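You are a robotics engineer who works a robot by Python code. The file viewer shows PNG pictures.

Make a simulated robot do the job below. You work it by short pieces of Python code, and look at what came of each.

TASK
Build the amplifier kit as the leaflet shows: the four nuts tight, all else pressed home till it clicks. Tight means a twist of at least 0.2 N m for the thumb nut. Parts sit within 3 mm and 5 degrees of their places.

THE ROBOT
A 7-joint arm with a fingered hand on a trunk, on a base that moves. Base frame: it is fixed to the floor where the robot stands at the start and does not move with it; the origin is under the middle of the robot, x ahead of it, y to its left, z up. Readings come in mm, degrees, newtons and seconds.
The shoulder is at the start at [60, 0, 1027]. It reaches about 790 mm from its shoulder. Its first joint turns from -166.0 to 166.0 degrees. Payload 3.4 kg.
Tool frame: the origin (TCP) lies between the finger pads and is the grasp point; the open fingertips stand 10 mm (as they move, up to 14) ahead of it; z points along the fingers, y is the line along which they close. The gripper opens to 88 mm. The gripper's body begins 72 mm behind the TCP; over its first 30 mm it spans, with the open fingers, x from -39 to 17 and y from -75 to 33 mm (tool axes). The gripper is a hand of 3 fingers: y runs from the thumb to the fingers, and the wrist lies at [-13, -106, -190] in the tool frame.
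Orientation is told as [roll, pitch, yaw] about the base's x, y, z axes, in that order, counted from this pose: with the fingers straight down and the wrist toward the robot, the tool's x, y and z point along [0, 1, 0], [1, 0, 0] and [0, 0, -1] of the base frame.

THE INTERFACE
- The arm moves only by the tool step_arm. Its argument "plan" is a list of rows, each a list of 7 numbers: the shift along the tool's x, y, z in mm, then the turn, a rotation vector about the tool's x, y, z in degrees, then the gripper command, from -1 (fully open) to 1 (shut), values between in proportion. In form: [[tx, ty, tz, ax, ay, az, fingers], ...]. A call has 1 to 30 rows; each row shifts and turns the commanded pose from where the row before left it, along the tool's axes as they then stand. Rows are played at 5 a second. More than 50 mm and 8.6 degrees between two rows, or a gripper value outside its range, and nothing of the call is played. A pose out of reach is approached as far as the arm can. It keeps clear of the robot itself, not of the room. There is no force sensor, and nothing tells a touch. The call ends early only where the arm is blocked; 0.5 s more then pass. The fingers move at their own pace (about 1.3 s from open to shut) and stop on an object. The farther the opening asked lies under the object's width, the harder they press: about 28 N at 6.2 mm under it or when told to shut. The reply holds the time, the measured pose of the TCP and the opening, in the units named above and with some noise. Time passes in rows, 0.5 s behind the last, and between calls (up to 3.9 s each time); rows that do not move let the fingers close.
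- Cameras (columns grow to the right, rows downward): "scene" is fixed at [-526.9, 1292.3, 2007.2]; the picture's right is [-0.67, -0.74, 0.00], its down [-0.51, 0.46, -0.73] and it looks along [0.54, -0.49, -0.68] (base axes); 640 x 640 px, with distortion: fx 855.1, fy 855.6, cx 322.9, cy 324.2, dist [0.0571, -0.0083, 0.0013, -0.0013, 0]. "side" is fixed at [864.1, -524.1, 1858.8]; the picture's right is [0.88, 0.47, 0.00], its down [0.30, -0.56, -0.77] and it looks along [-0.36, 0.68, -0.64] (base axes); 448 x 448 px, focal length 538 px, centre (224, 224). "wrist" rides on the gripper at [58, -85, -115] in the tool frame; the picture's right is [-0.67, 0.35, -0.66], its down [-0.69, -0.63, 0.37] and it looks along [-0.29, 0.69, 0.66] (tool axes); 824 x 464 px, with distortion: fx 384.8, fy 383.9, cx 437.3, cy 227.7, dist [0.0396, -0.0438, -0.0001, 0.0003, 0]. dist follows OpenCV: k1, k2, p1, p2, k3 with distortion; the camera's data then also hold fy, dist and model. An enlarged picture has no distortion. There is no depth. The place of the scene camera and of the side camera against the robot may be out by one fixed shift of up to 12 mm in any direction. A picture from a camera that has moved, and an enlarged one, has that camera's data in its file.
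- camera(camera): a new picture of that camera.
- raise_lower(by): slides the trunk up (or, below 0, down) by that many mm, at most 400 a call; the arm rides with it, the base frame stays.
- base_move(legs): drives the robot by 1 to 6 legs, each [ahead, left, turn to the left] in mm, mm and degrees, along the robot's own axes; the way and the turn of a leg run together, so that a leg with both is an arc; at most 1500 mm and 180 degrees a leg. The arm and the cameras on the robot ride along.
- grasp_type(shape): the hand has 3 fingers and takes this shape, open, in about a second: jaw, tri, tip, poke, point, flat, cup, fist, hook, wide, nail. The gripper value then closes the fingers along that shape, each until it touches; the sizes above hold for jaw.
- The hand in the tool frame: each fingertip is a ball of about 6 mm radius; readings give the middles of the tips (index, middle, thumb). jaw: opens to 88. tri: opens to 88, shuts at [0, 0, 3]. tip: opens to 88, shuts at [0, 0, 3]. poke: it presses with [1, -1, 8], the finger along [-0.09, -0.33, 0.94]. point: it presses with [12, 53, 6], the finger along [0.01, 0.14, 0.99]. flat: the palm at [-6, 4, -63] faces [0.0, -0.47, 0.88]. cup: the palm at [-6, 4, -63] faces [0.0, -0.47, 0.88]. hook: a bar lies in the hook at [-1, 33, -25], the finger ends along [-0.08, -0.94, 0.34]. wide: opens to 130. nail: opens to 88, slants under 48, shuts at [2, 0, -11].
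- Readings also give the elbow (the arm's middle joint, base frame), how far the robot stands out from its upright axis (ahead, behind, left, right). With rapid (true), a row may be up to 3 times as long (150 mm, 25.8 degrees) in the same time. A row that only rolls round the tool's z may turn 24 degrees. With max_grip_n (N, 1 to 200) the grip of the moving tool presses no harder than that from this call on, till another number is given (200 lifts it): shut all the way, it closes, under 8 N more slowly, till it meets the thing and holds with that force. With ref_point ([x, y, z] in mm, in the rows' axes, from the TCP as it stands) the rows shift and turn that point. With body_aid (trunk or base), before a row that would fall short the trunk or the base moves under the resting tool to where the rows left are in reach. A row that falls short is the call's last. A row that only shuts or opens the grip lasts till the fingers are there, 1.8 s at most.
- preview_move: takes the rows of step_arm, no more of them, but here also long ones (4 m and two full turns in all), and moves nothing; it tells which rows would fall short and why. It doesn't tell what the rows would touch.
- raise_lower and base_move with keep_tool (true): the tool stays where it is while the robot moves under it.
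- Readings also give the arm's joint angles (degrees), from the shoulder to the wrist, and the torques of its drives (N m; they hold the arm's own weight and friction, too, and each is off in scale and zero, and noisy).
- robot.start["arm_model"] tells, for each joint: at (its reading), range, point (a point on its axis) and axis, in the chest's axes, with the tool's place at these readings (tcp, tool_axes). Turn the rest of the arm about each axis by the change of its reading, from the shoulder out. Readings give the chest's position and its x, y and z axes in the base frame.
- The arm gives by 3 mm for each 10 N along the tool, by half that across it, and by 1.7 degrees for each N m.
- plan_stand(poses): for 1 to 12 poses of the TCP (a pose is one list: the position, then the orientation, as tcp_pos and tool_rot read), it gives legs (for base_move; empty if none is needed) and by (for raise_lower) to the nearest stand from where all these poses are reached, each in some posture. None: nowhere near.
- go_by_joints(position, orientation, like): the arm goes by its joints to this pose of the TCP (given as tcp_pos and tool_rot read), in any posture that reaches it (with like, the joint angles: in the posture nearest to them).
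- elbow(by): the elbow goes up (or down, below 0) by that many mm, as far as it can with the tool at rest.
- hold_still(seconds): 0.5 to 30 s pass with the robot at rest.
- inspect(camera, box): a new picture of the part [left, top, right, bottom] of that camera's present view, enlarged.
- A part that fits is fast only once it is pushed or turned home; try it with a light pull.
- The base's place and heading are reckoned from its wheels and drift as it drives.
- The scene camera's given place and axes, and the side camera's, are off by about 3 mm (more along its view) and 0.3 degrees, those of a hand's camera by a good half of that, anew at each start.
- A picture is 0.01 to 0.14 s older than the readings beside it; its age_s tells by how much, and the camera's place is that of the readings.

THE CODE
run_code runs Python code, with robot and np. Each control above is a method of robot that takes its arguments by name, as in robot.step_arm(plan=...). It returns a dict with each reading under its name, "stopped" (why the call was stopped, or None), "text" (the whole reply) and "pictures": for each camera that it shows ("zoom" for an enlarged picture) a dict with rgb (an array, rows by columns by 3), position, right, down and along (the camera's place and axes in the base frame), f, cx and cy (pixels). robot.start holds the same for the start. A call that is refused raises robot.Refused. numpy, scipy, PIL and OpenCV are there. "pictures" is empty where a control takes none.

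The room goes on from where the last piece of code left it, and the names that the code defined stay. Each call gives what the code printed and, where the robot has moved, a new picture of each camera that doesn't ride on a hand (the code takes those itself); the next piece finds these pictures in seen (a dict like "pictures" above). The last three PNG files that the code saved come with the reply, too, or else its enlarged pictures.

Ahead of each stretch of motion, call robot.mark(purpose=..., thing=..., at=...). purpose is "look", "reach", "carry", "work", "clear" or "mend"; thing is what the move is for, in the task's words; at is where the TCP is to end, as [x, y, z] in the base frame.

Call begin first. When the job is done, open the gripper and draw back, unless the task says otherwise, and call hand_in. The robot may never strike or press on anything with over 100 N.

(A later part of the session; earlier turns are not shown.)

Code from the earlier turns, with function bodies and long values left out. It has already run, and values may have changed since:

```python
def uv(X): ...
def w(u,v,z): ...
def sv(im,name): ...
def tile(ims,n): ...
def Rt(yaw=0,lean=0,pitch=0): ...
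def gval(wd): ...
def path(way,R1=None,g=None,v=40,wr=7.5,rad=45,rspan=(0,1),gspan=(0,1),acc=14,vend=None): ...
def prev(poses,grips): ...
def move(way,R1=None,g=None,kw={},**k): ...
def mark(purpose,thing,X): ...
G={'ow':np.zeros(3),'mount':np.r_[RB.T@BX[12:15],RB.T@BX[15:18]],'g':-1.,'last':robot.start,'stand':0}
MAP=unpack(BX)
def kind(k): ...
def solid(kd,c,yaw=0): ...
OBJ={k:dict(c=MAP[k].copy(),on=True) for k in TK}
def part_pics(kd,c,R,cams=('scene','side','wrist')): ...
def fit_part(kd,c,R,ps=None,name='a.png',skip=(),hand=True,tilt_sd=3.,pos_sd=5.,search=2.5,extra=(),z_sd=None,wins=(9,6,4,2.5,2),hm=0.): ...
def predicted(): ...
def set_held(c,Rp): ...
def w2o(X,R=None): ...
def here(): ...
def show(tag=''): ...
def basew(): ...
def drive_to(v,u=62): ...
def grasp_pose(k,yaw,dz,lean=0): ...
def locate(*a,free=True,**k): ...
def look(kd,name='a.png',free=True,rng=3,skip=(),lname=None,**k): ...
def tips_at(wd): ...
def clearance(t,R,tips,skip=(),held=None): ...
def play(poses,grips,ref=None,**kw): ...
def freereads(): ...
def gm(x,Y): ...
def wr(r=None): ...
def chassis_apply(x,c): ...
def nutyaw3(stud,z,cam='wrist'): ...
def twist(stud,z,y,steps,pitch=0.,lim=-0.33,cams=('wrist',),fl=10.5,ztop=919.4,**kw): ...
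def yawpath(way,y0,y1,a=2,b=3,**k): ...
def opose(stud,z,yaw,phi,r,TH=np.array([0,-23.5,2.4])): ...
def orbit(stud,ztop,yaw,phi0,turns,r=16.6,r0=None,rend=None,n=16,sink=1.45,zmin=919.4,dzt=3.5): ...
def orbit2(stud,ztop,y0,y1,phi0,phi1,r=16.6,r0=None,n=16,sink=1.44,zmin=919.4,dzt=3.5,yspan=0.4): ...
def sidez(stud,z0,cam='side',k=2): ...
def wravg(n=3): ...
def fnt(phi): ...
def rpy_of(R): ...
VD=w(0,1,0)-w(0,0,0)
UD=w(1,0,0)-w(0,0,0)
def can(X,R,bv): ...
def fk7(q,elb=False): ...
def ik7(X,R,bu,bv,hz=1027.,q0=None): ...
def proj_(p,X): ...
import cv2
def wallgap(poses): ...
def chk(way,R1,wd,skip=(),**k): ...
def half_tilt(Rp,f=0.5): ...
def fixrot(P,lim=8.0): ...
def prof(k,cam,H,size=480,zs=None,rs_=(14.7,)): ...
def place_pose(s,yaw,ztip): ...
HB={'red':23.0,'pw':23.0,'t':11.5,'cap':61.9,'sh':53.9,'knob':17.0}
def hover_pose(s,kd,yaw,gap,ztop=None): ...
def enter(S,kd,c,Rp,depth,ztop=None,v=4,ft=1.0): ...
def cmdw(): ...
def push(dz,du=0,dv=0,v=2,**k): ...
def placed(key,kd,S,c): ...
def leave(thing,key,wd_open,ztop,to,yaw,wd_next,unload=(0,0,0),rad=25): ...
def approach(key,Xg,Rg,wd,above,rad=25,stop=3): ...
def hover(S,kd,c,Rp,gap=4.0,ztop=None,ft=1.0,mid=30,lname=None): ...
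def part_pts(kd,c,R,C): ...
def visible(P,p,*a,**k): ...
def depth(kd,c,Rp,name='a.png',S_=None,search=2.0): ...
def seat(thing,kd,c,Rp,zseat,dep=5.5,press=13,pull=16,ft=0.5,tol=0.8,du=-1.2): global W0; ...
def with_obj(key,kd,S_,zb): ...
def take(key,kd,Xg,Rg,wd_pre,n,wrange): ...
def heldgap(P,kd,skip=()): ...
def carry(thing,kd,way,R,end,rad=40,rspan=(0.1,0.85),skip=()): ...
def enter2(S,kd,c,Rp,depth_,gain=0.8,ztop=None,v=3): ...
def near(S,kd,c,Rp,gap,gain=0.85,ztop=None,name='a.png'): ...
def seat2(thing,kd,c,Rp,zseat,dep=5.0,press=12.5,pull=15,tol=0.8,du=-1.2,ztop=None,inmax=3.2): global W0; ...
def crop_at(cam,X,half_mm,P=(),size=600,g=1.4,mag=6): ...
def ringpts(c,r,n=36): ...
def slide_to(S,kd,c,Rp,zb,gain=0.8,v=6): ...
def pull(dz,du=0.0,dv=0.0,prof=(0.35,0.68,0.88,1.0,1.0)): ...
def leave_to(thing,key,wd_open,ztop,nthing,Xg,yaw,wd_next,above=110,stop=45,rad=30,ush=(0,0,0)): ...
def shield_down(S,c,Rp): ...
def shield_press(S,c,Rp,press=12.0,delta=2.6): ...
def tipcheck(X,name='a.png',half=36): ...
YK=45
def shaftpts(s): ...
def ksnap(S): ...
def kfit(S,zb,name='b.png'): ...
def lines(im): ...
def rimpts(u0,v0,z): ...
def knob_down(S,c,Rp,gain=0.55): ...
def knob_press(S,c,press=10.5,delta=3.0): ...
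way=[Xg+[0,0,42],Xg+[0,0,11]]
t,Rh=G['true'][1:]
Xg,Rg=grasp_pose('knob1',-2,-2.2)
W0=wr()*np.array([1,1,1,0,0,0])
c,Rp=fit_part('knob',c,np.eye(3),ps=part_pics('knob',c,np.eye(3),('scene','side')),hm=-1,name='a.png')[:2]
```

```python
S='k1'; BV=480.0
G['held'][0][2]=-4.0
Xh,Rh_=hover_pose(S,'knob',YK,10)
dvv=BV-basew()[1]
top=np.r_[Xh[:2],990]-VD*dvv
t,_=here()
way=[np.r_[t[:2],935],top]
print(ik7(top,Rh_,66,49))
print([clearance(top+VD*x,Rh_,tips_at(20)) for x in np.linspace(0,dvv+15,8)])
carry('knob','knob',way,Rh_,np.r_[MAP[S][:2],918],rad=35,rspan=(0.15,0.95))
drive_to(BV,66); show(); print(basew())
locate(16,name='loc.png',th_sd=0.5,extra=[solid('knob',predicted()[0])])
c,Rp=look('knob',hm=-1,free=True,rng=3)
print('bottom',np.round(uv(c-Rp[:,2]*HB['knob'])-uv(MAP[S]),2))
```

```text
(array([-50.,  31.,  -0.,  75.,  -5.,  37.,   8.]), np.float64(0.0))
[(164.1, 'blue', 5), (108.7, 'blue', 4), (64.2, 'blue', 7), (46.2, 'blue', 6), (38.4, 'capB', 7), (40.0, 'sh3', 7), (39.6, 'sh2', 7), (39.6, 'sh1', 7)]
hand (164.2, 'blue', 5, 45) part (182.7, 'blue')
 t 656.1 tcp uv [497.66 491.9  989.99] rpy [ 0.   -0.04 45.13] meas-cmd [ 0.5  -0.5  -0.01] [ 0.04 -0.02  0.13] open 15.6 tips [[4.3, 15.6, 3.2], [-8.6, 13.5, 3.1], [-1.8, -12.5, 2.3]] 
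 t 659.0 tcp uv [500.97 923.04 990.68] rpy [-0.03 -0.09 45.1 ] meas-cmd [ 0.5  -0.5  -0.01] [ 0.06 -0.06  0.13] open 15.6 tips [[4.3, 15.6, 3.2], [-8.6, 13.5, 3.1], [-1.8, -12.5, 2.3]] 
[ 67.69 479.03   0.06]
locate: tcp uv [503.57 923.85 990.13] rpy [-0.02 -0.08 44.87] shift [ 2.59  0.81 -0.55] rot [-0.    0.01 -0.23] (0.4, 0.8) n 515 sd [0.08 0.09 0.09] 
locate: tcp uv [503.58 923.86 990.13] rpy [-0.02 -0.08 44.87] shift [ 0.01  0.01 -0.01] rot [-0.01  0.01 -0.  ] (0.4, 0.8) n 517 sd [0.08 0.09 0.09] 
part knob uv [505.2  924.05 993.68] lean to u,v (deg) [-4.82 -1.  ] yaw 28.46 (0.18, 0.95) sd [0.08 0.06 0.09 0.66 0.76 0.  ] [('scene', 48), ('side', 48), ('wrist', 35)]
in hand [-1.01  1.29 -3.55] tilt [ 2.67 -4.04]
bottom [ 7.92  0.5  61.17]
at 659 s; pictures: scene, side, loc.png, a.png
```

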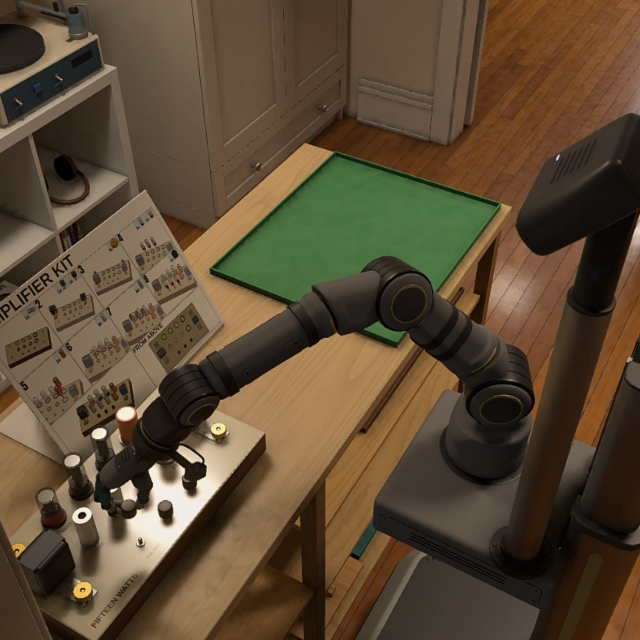

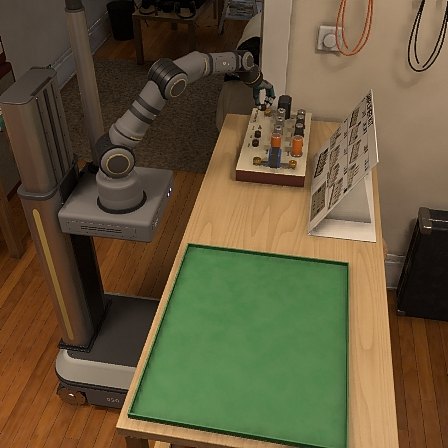

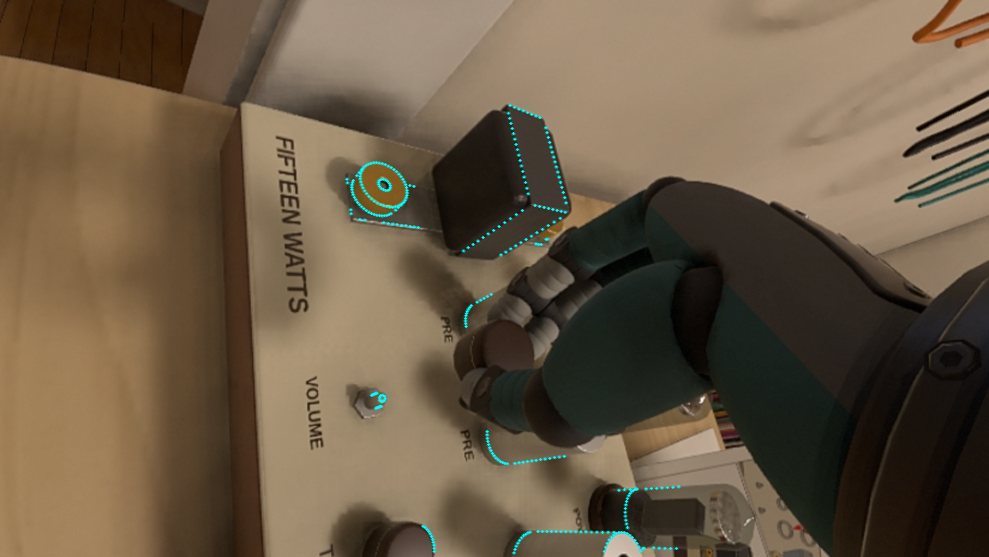

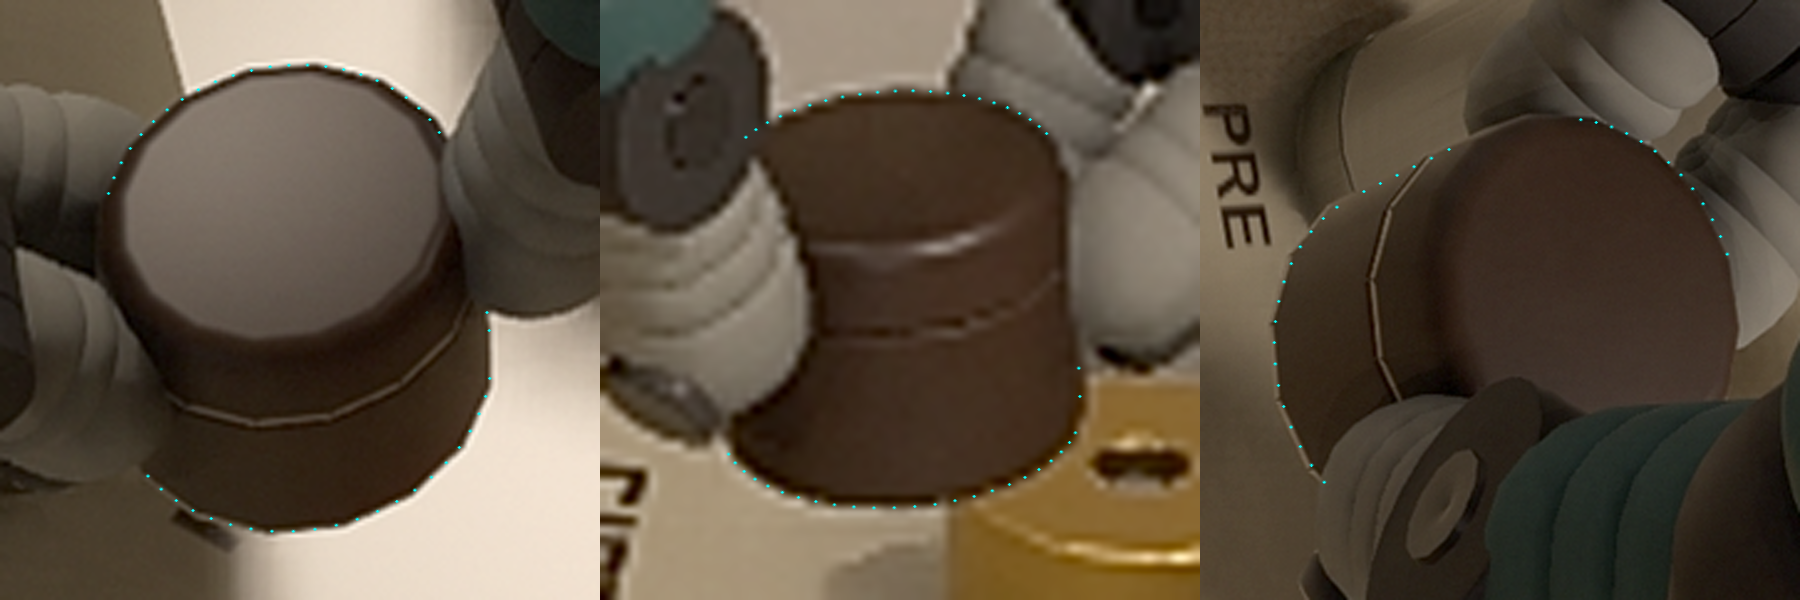

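```python
mark('carry','knob',np.r_[MAP[S][:2],919])
c,Rp=hover(S,'knob',c,Rp,gap=4.0,ft=0.9)
W0=wr()*np.array([1,1,1,0,0,0]); show()
```

```text
way (3, (18.4, 'sh1', 8, 45))
locate: tcp uv [497.28 924.75 932.48] rpy [ 2.46  4.16 44.68] shift [ 0.57 -0.49 -0.2 ] rot [-0.56 -0.   -0.21] (0.39, 0.82) n 309 sd [0.12 0.12 0.12] 
part knob uv [499.19 924.55 935.73] lean to u,v (deg) [-0.08 -1.4 ] yaw 28.13 (0.34, 0.84) sd [0.1  0.07 0.12 0.93 1.08 0.  ] [('scene', 49), ('side', 49), ('wrist', 35)]
in hand [-1.34  0.98 -3.39] tilt [ 1.51 -5.2 ]
bottom [0.51 1.12 3.16]
 t 660.6 tcp uv [497.28 924.75 932.48] rpy [ 2.46  4.16 44.68] meas-cmd [0. 0. 0.] [0.11 0.18 0.02] open 15.6 tips [[4.3, 15.6, 3.2], [-8.6, 13.5, 3.1], [-1.8, -12.5, 2.3]]
at 661 s; pictures: scene, side, a.png
```

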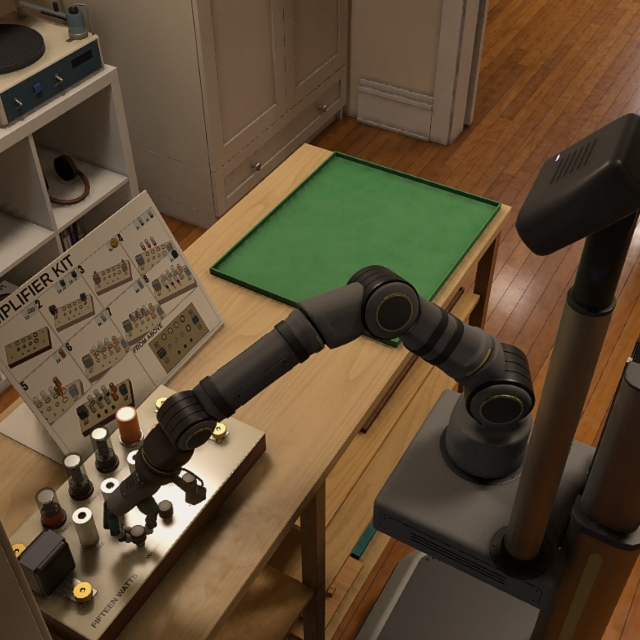

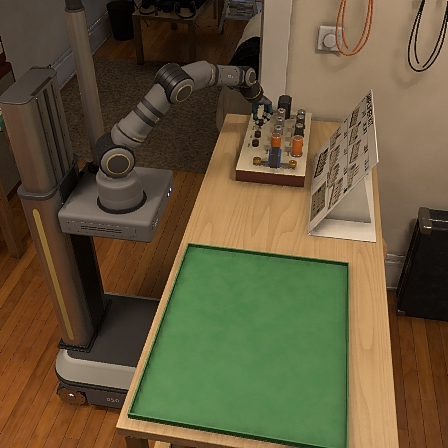

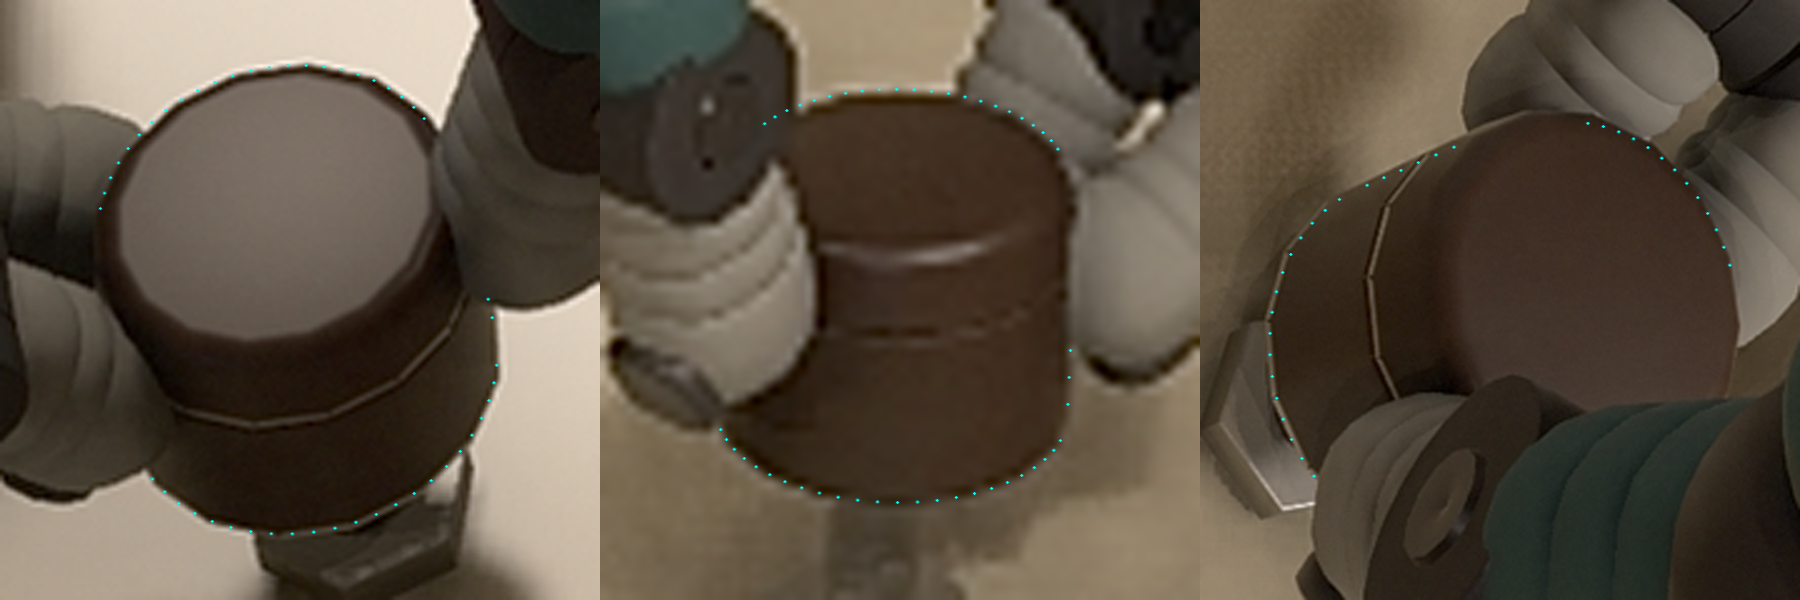

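```python
c,Rp=knob_down(S,c,Rp,gain=0.8)
A=ksnap(S)
```

```text
F [ 1.68  2.38 -1.67]
bottom 913.46 off [0.2 0.3] lean [ 0.7 -1.5] in hand [-1.6  0.8 -3.5] cmd-true [-0.1 -0.8 -2.7] F [ 1.7  2.4 -1.7] top-cmd 6.14 (0.26, 0.84)
Traceback (most recent call last):
  File "code249", line 1, in <module>
    c,Rp=knob_down(S,c,Rp,gain=0.8)
         ~~~~~~~~~^^^^^^^^^^^^^^^^^
  File "code239", line 4, in knob_down
    c,Rp=kfit(S,910.6,'a.png'); zb=c[2]-HB['knob']; assert zb<912
                                                           ^^^^^^
AssertionError
at 662 s; pictures: scene, side, a.png
```

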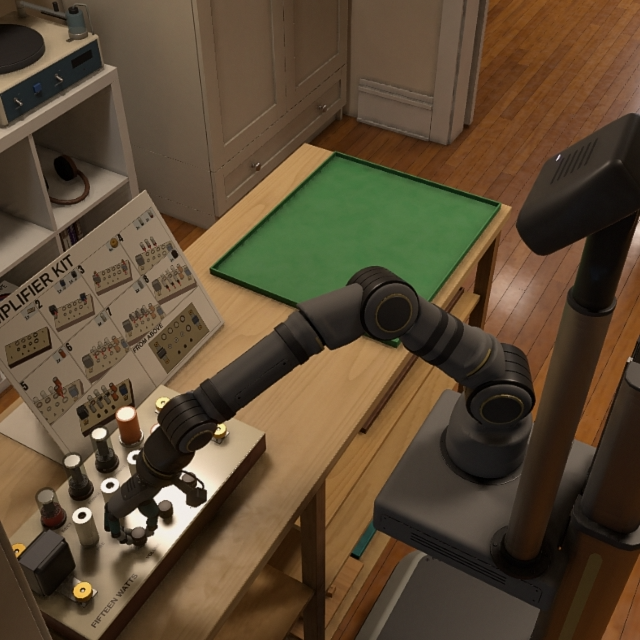

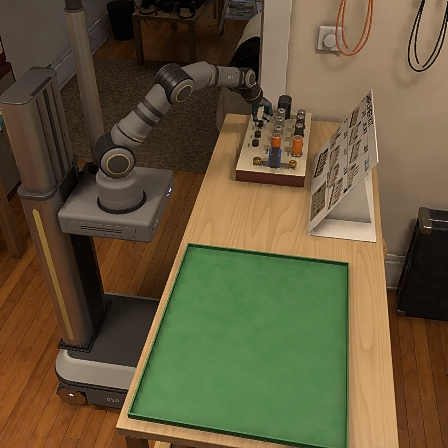

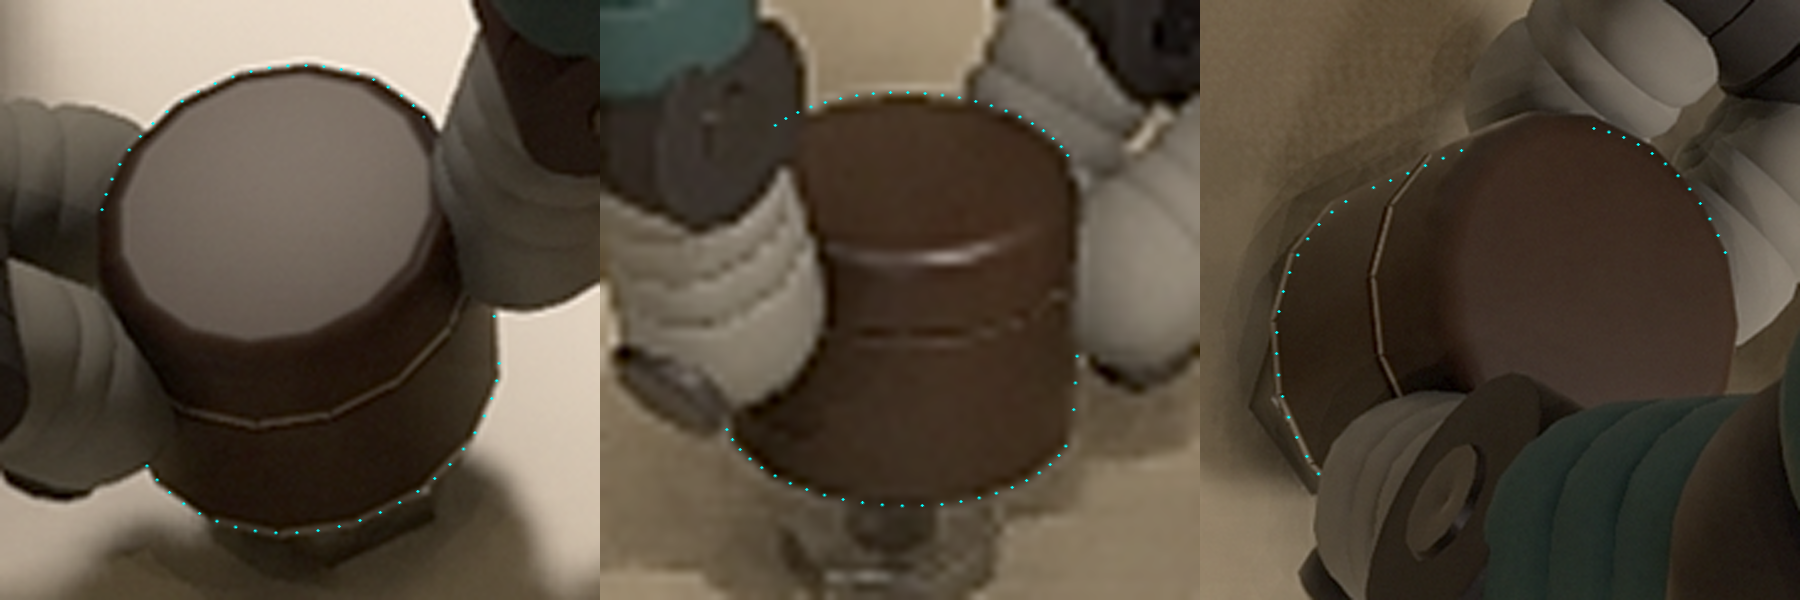

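```python
X,R=cmdw(); X1=X-UD*0.4-VD*1.2
play([w2o(X+(X1-X)*s,R) for s in (0.6,1.0)],[G['g']]*2)
c,Rp=kfit(S,911.5,'a.png')
```

```text
bottom 911.61 off [-0.5  0.1] lean [-0.1 -0.1] in hand [-1.2  1.2 -3.4] cmd-true [ 0.2 -1.2 -1. ] F [-0.8 -1.4  0.7] top-cmd 4.28 (0.33, 0.89)
at 662 s; pictures: scene, side, a.png
```

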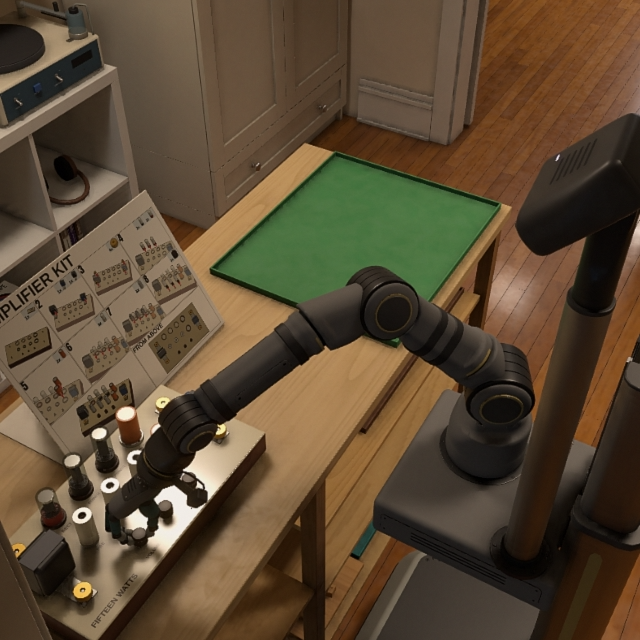

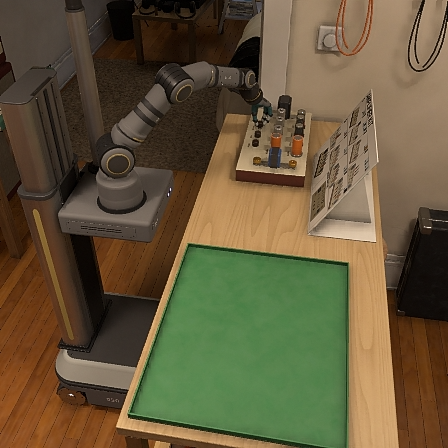

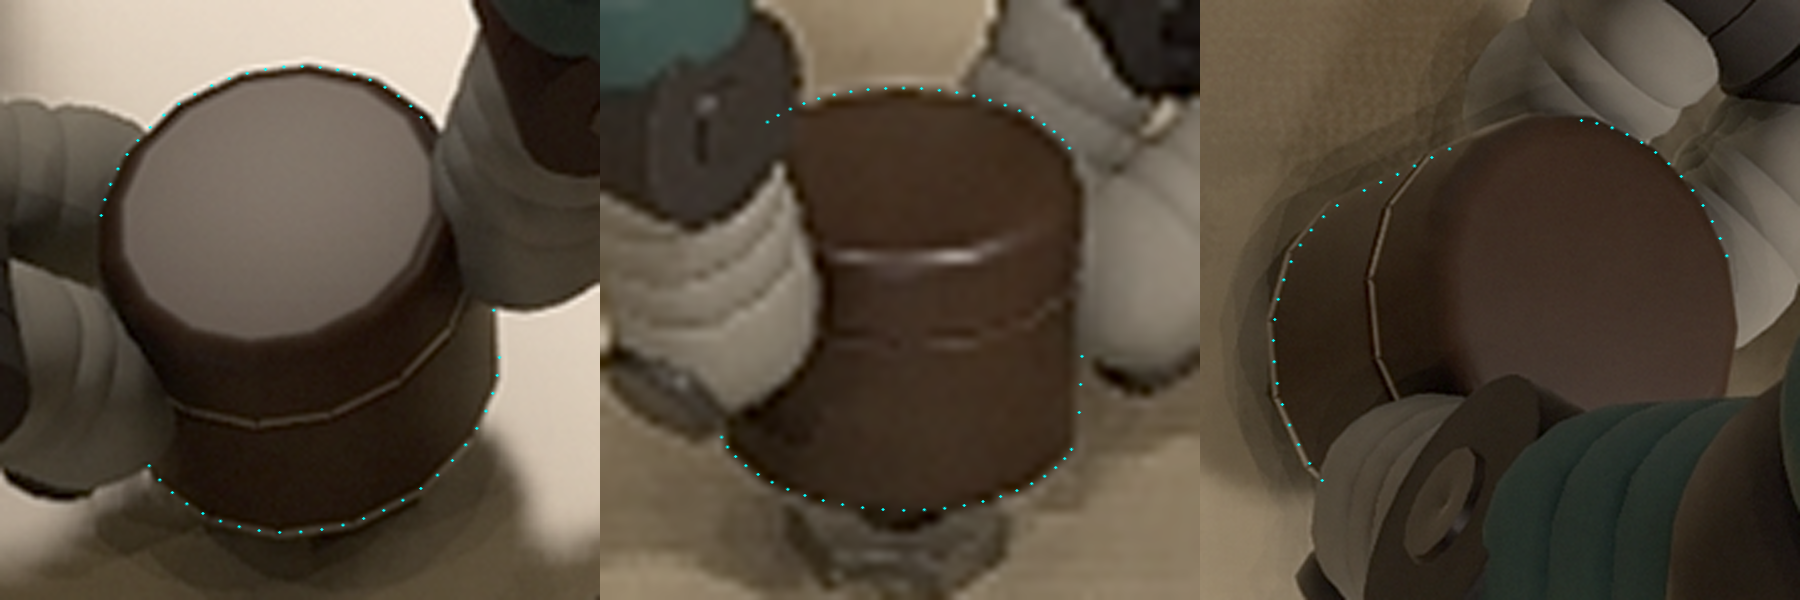

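```python
push(-6.2,du=0.1,dv=0.4,v=2.5)
c,Rp=kfit(S,906.3,'a.png')
A=ksnap(S)
```

```text
bottom 906.89 off [-0.4 -0.2] lean [-0.1 -0.3] in hand [-1.   1.5 -3.6] cmd-true [ 0.3 -0.2 -2.3] F [ 0.  -0.5 -1.7] top-cmd 5.77 (0.32, 0.94)
at 663 s; pictures: scene, side, a.png
```

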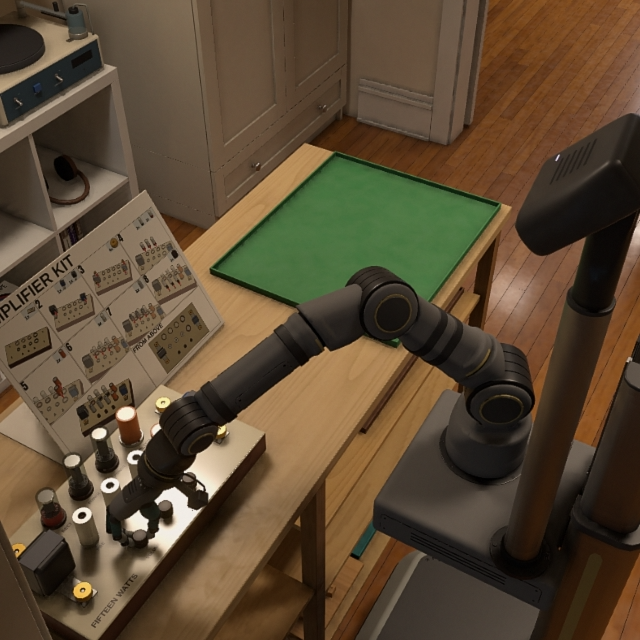

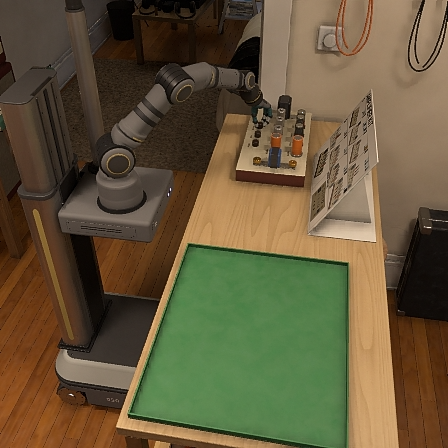

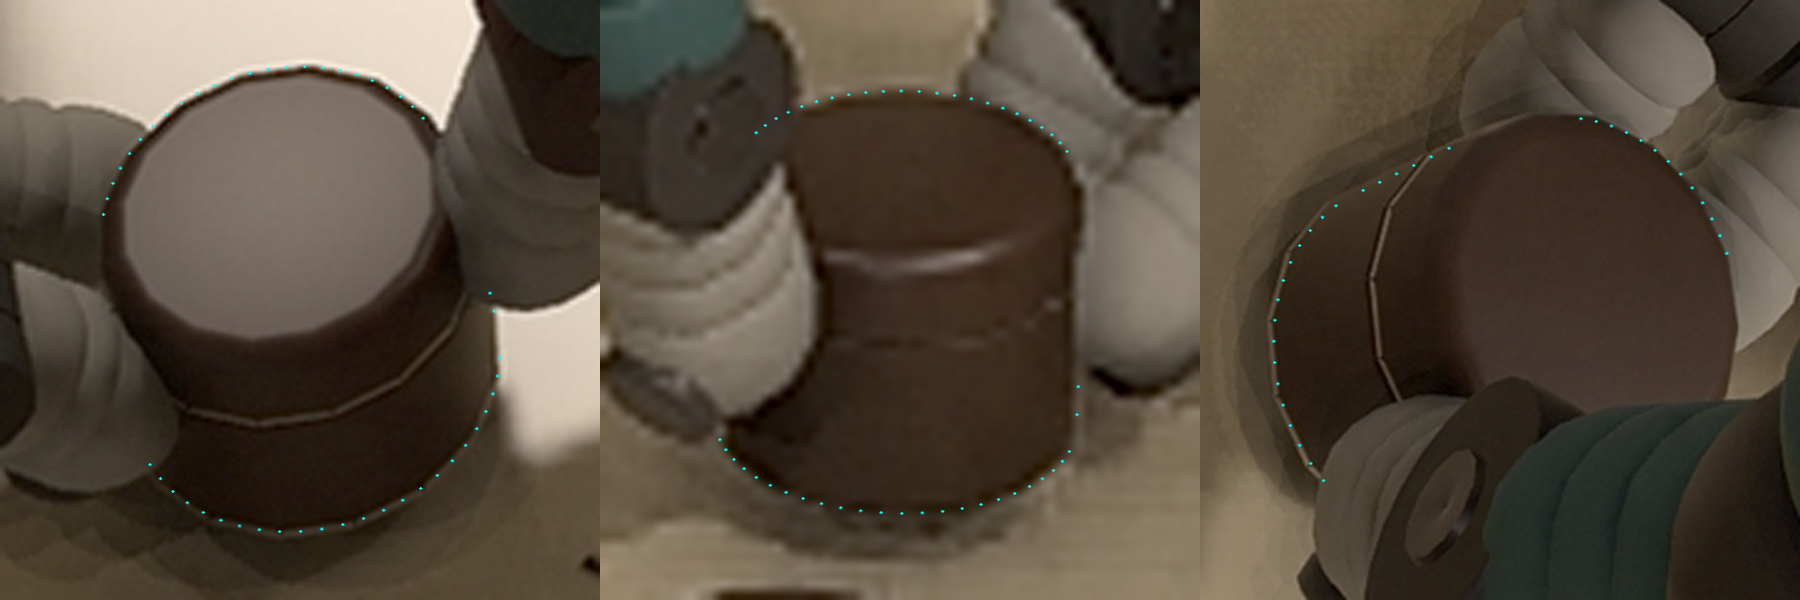

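```python
c,Rp=knob_press(S,c,press=11.5,delta=3.7)
B=ksnap(S); sv(tile([lines(A[0]),lines(B[0]),lines(A[1]),lines(B[1])],2),'a.png')
```

```text
bottom 905.55 off [-0.1  0.2] lean [-0.9  0.4] in hand [-0.5  0.7 -6.6] cmd-true [-1.5 -1.5 -9.4] F [ -4.8  -5.9 -12.5] top-cmd 15.93 (0.3, 0.91)
bottom 905.57 off [-0.2  0.2] lean [-0.9  0.2] in hand [-0.6  1.7 -4.4] cmd-true [-0.1 -0.3  2.2] F [-0.5 -0.9  6.5] top-cmd 2.09 (0.33, 0.91)
at 665 s; pictures: scene, side, b.png, c.png, a.png
```

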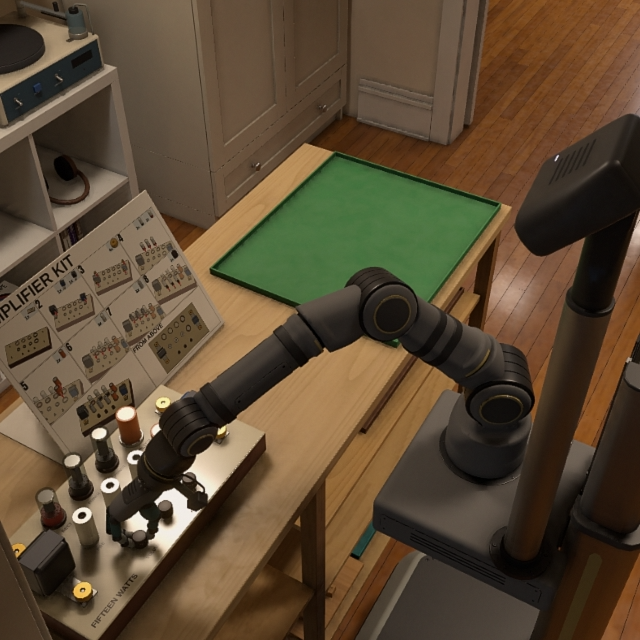

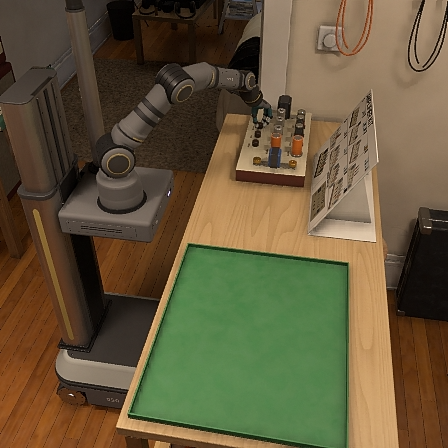

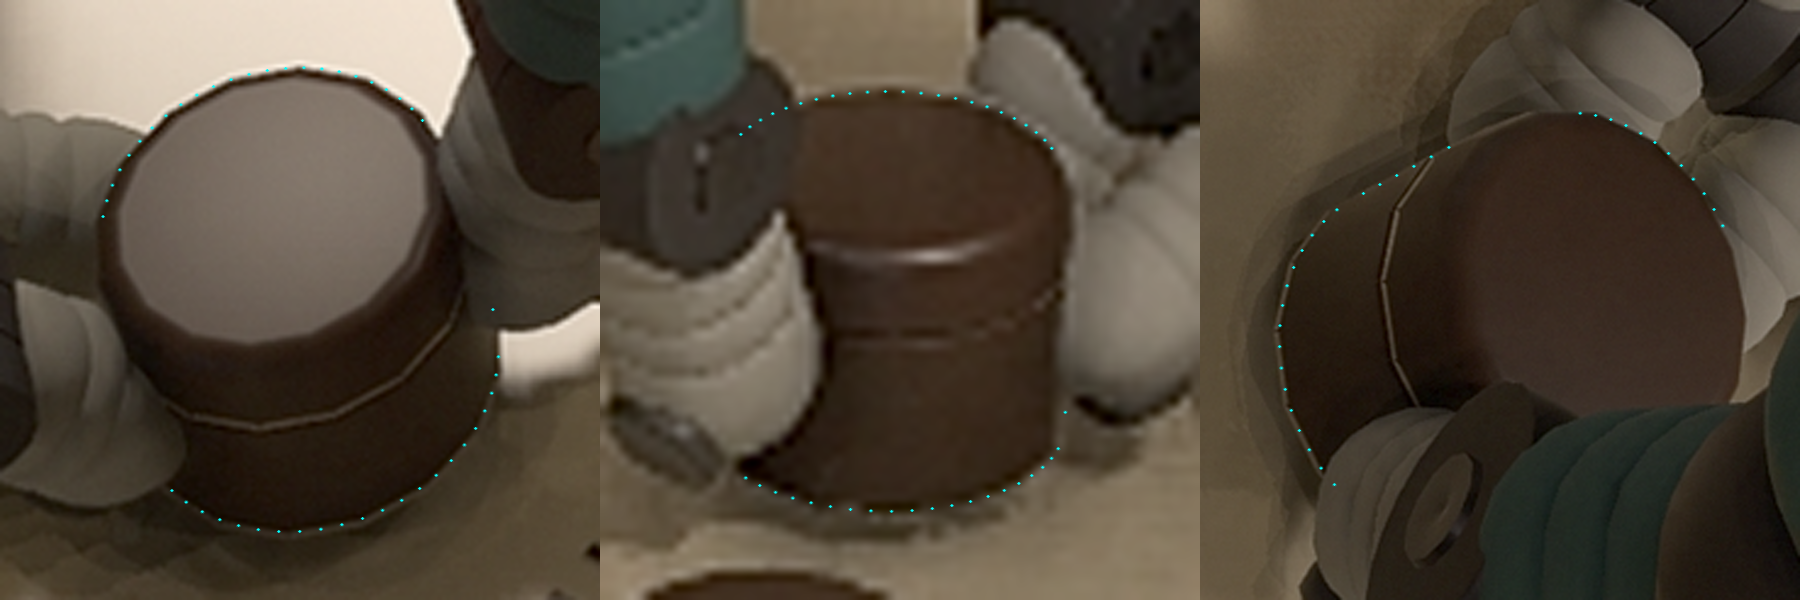

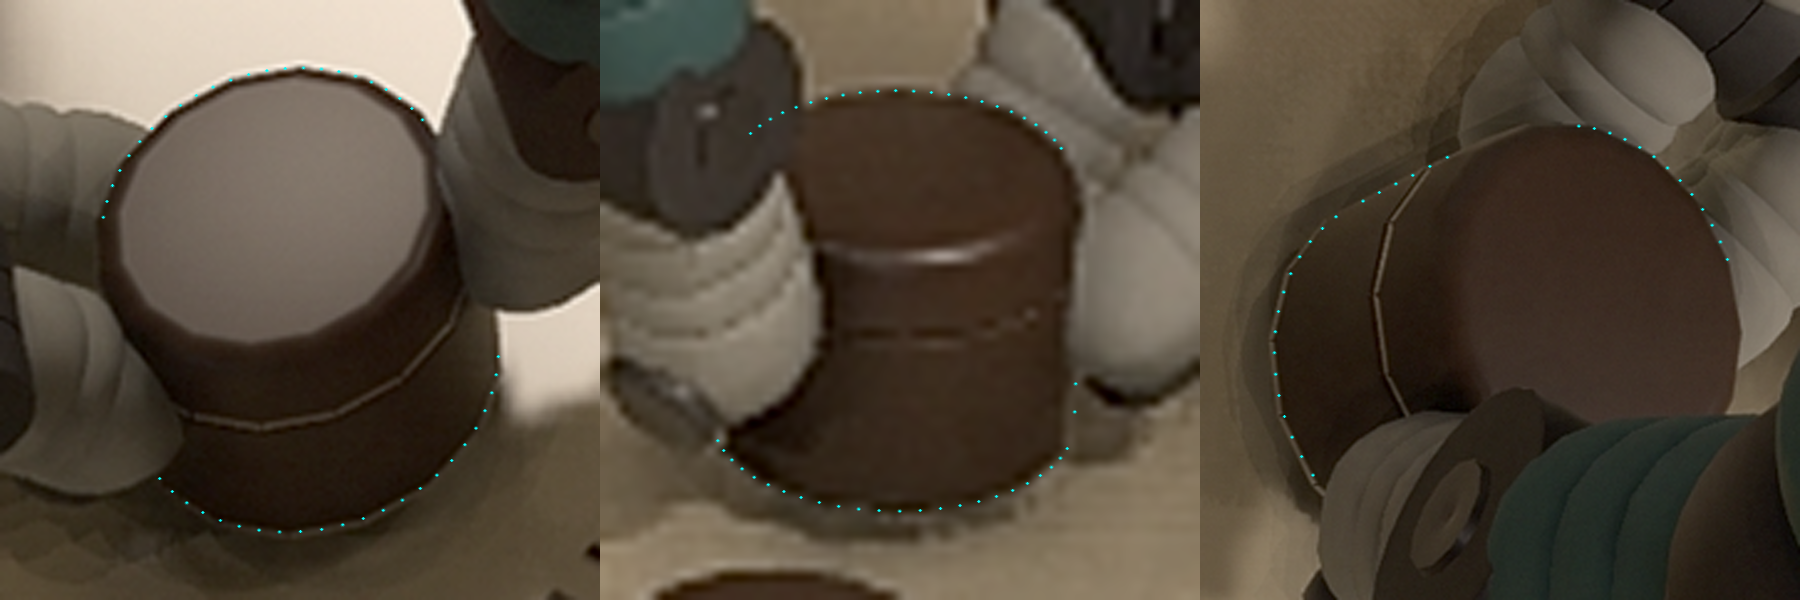

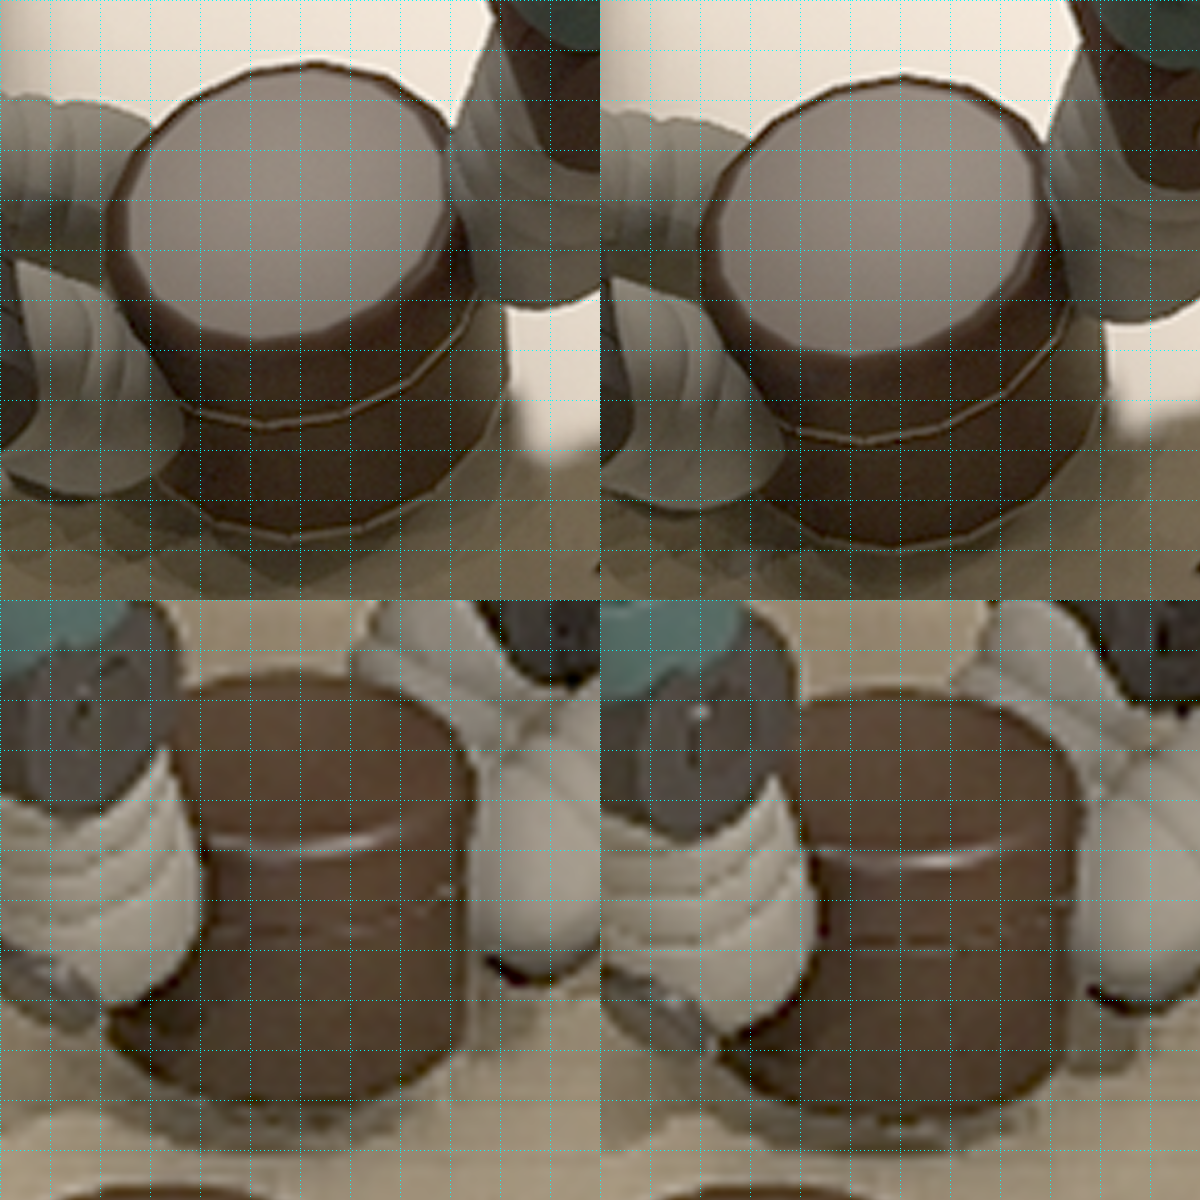

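```python
placed('knob1','knob',S,c)
t0,R0=here(); Xc,Rc=cmdw()
to=w(400,700,1060); up=np.r_[t0[:2],995]
Rend=Rt(33)
print(chk([up,to],Rend,38,skip=('knob1',),rspan=(0.25,1),rad=35),ik7(to,Rend,68,479))
mark('clear','knob',to)
go=gval(36)
Ps,Gs=[w2o(t0,Rc),w2o(t0,Rc)],[G['g'],go]
save=G['cmd'],G['g']; G['cmd']=Ps[-1]; G['g']=go
P,Gp=path([up,to],Rend,-1.0,rspan=(0.25,1),gspan=(0.35,0.9),rad=35)
G['cmd'],G['g']=save
print(prev(Ps+P,Gs+list(Gp)))
r_=play(Ps+P,Gs+list(Gp)); show()
```

```text
(11, (14.4, 'sh1', 8, 45)) (array([-39., -22.,   0., 124.,  -6.,  41.,   9.]), np.float64(0.0))
every row is in reach
fingertips at the last pose, as now bent (base frame): [[168.0, 801.0, 1056.0], [179.0, 792.0, 1056.0], [156.0, 777.0, 1057.0]]
 t 670.0 tcp uv [ 399.87  698.46 1060.56] rpy [ 0.1  -0.09 33.08] meas-cmd [-0.12 -1.54  0.55] [0.13 0.02 0.07] open 81.5 tips [[5.0, 46.6, 3.5], [-8.9, 50.0, 3.8], [-0.6, -50.0, 0.4]]
at 671 s; pictures: scene, side
```

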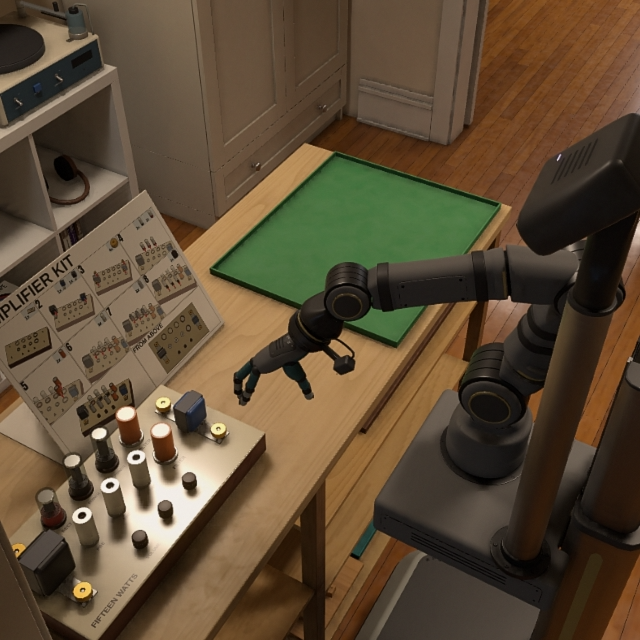

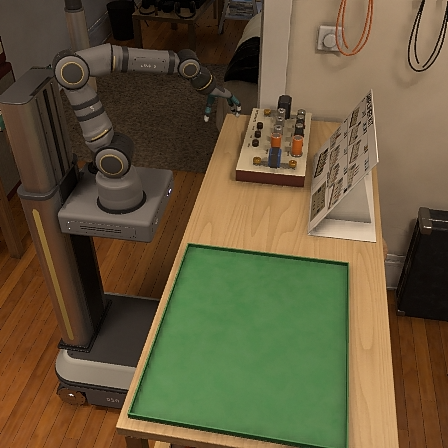

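```python
import io,contextlib
for k,o in OBJ.items():
    if not o['on'] or k in ('black','blue'): continue
    kd=kind(k)
    try:
        with contextlib.redirect_stdout(io.StringIO()):
            cs,Rs=fit_part(kd,o['c'],np.eye(3),ps=part_pics(kd,o['c'],np.eye(3),('scene','side')),hm=-1,name=None,skip=(k,),search=1.0)[:2]
        print(k,np.round(uv(cs),2),'moved',np.round(uv(cs)-uv(o['c']),2),'lean',np.round(np.degrees(uv(Rs[:,2]+w(0,0,0))[:2]),1),G['fitst'])
    except Exception as ex: print(k,'fit failed',ex)
a=robot.inspect(camera='scene',box=[0,370,270,640])['pictures']['zoom']['rgb']
b=robot.inspect(camera='side',box=[225,85,330,190])['pictures']['zoom']['rgb']
g=lambda im:(255*(im/255.)**(1/1.3)).astype(np.uint8)
sv(np.hstack([cv2.resize(g(a),(950,950),interpolation=cv2.INTER_CUBIC),cv2.resize(g(b),(950,950),interpolation=cv2.INTER_CUBIC)]),'a.png')
l=robot.inspect(camera='scene',box=[0,190,250,440])['pictures']['zoom']['rgb']
l2=robot.inspect(camera='scene',box=[55,355,162,462])['pictures']['zoom']['rgb']
g2=lambda im:(255*(im/255.)**(1/1.7)).astype(np.uint8)
sv(np.hstack([cv2.resize(g2(l),(950,950),interpolation=cv2.INTER_CUBIC),cv2.resize(g2(l2),(950,950),interpolation=cv2.INTER_CUBIC)]),'b.png')
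wv=robot.camera(camera='wrist')['pictures']['wrist']['rgb']; sv(cv2.resize(g(wv),None,fx=1.8,fy=1.8,interpolation=cv2.INTER_CUBIC),'c.png')
```

```text
capA [637.2  774.52 963.88] moved [-0.04 -0.01  0.15] lean [-0.4  0.2] (0.36, 0.83)
capB [567.08 775.44 965.08] moved [-0.06  0.17  1.35] lean [-0.3  0. ] (0.34, 0.91)
sh1 [569.01 955.26 963.56] moved [ 0.05 -0.   -0.  ] lean [ 0.2 -0.2] (0.29, 0.84)
sh2 [568.41 895.32 963.55] moved [ 0.02  0.17 -0.02] lean [ 0.2 -0.1] (0.31, 0.83)
sh3 [567.83 835.3  963.53] moved [-0.06  0.19  0.06] lean [ 0.2 -0.1] (0.35, 0.87)
knob1 [498.51 924.08 922.58] moved [-0.03  0.06  0.01] lean [-1.2  0.7] (0.28, 0.96)
knob2 [497.78 864.16 922.5 ] moved [-0.26  0.14  0.01] lean [-1.9  0.8] (0.22, 0.94)
knob3 [497.22 804.21 922.5 ] moved [-0.12  0.14  0.07] lean [-1.2  0.9] (0.24, 0.99)
pwA [638.79 833.74 924.91] moved [ 0.98 -0.59 -0.88] lean [-2.   1.8] (0.38, 0.85)
pwB [638.74 894.28 925.42] moved [ 0.38 -0.2  -0.41] lean [-0.1  0.3] (0.36, 0.8)
red [639.09 954.71 925.8 ] moved [ 0.05 -0.08 -0.03] lean [-0.3 -0.4] (0.25, 0.89)
nutBB [629.37 697.73 919.18] moved [-0.16  0.16 -0.27] lean [ 0.3 -1.7] (0.37, 0.86)
nutBF [515.26 698.89 919.18] moved [-0.28  0.22 -0.22] lean [-0.1 -2. ] (0.25, 0.85)
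nutKF [ 513.62 1029.07  919.17] moved [-0.11  0.36 -0.23] lean [1.2 0.3] (0.29, 0.81)
nutKB [ 638.49 1026.97  918.78] moved [ 0.77 -0.53 -0.62] lean [-3.7 -7.5] (0.26, 0.84)
at 1019 s; pictures: a.png, b.png, c.png
```

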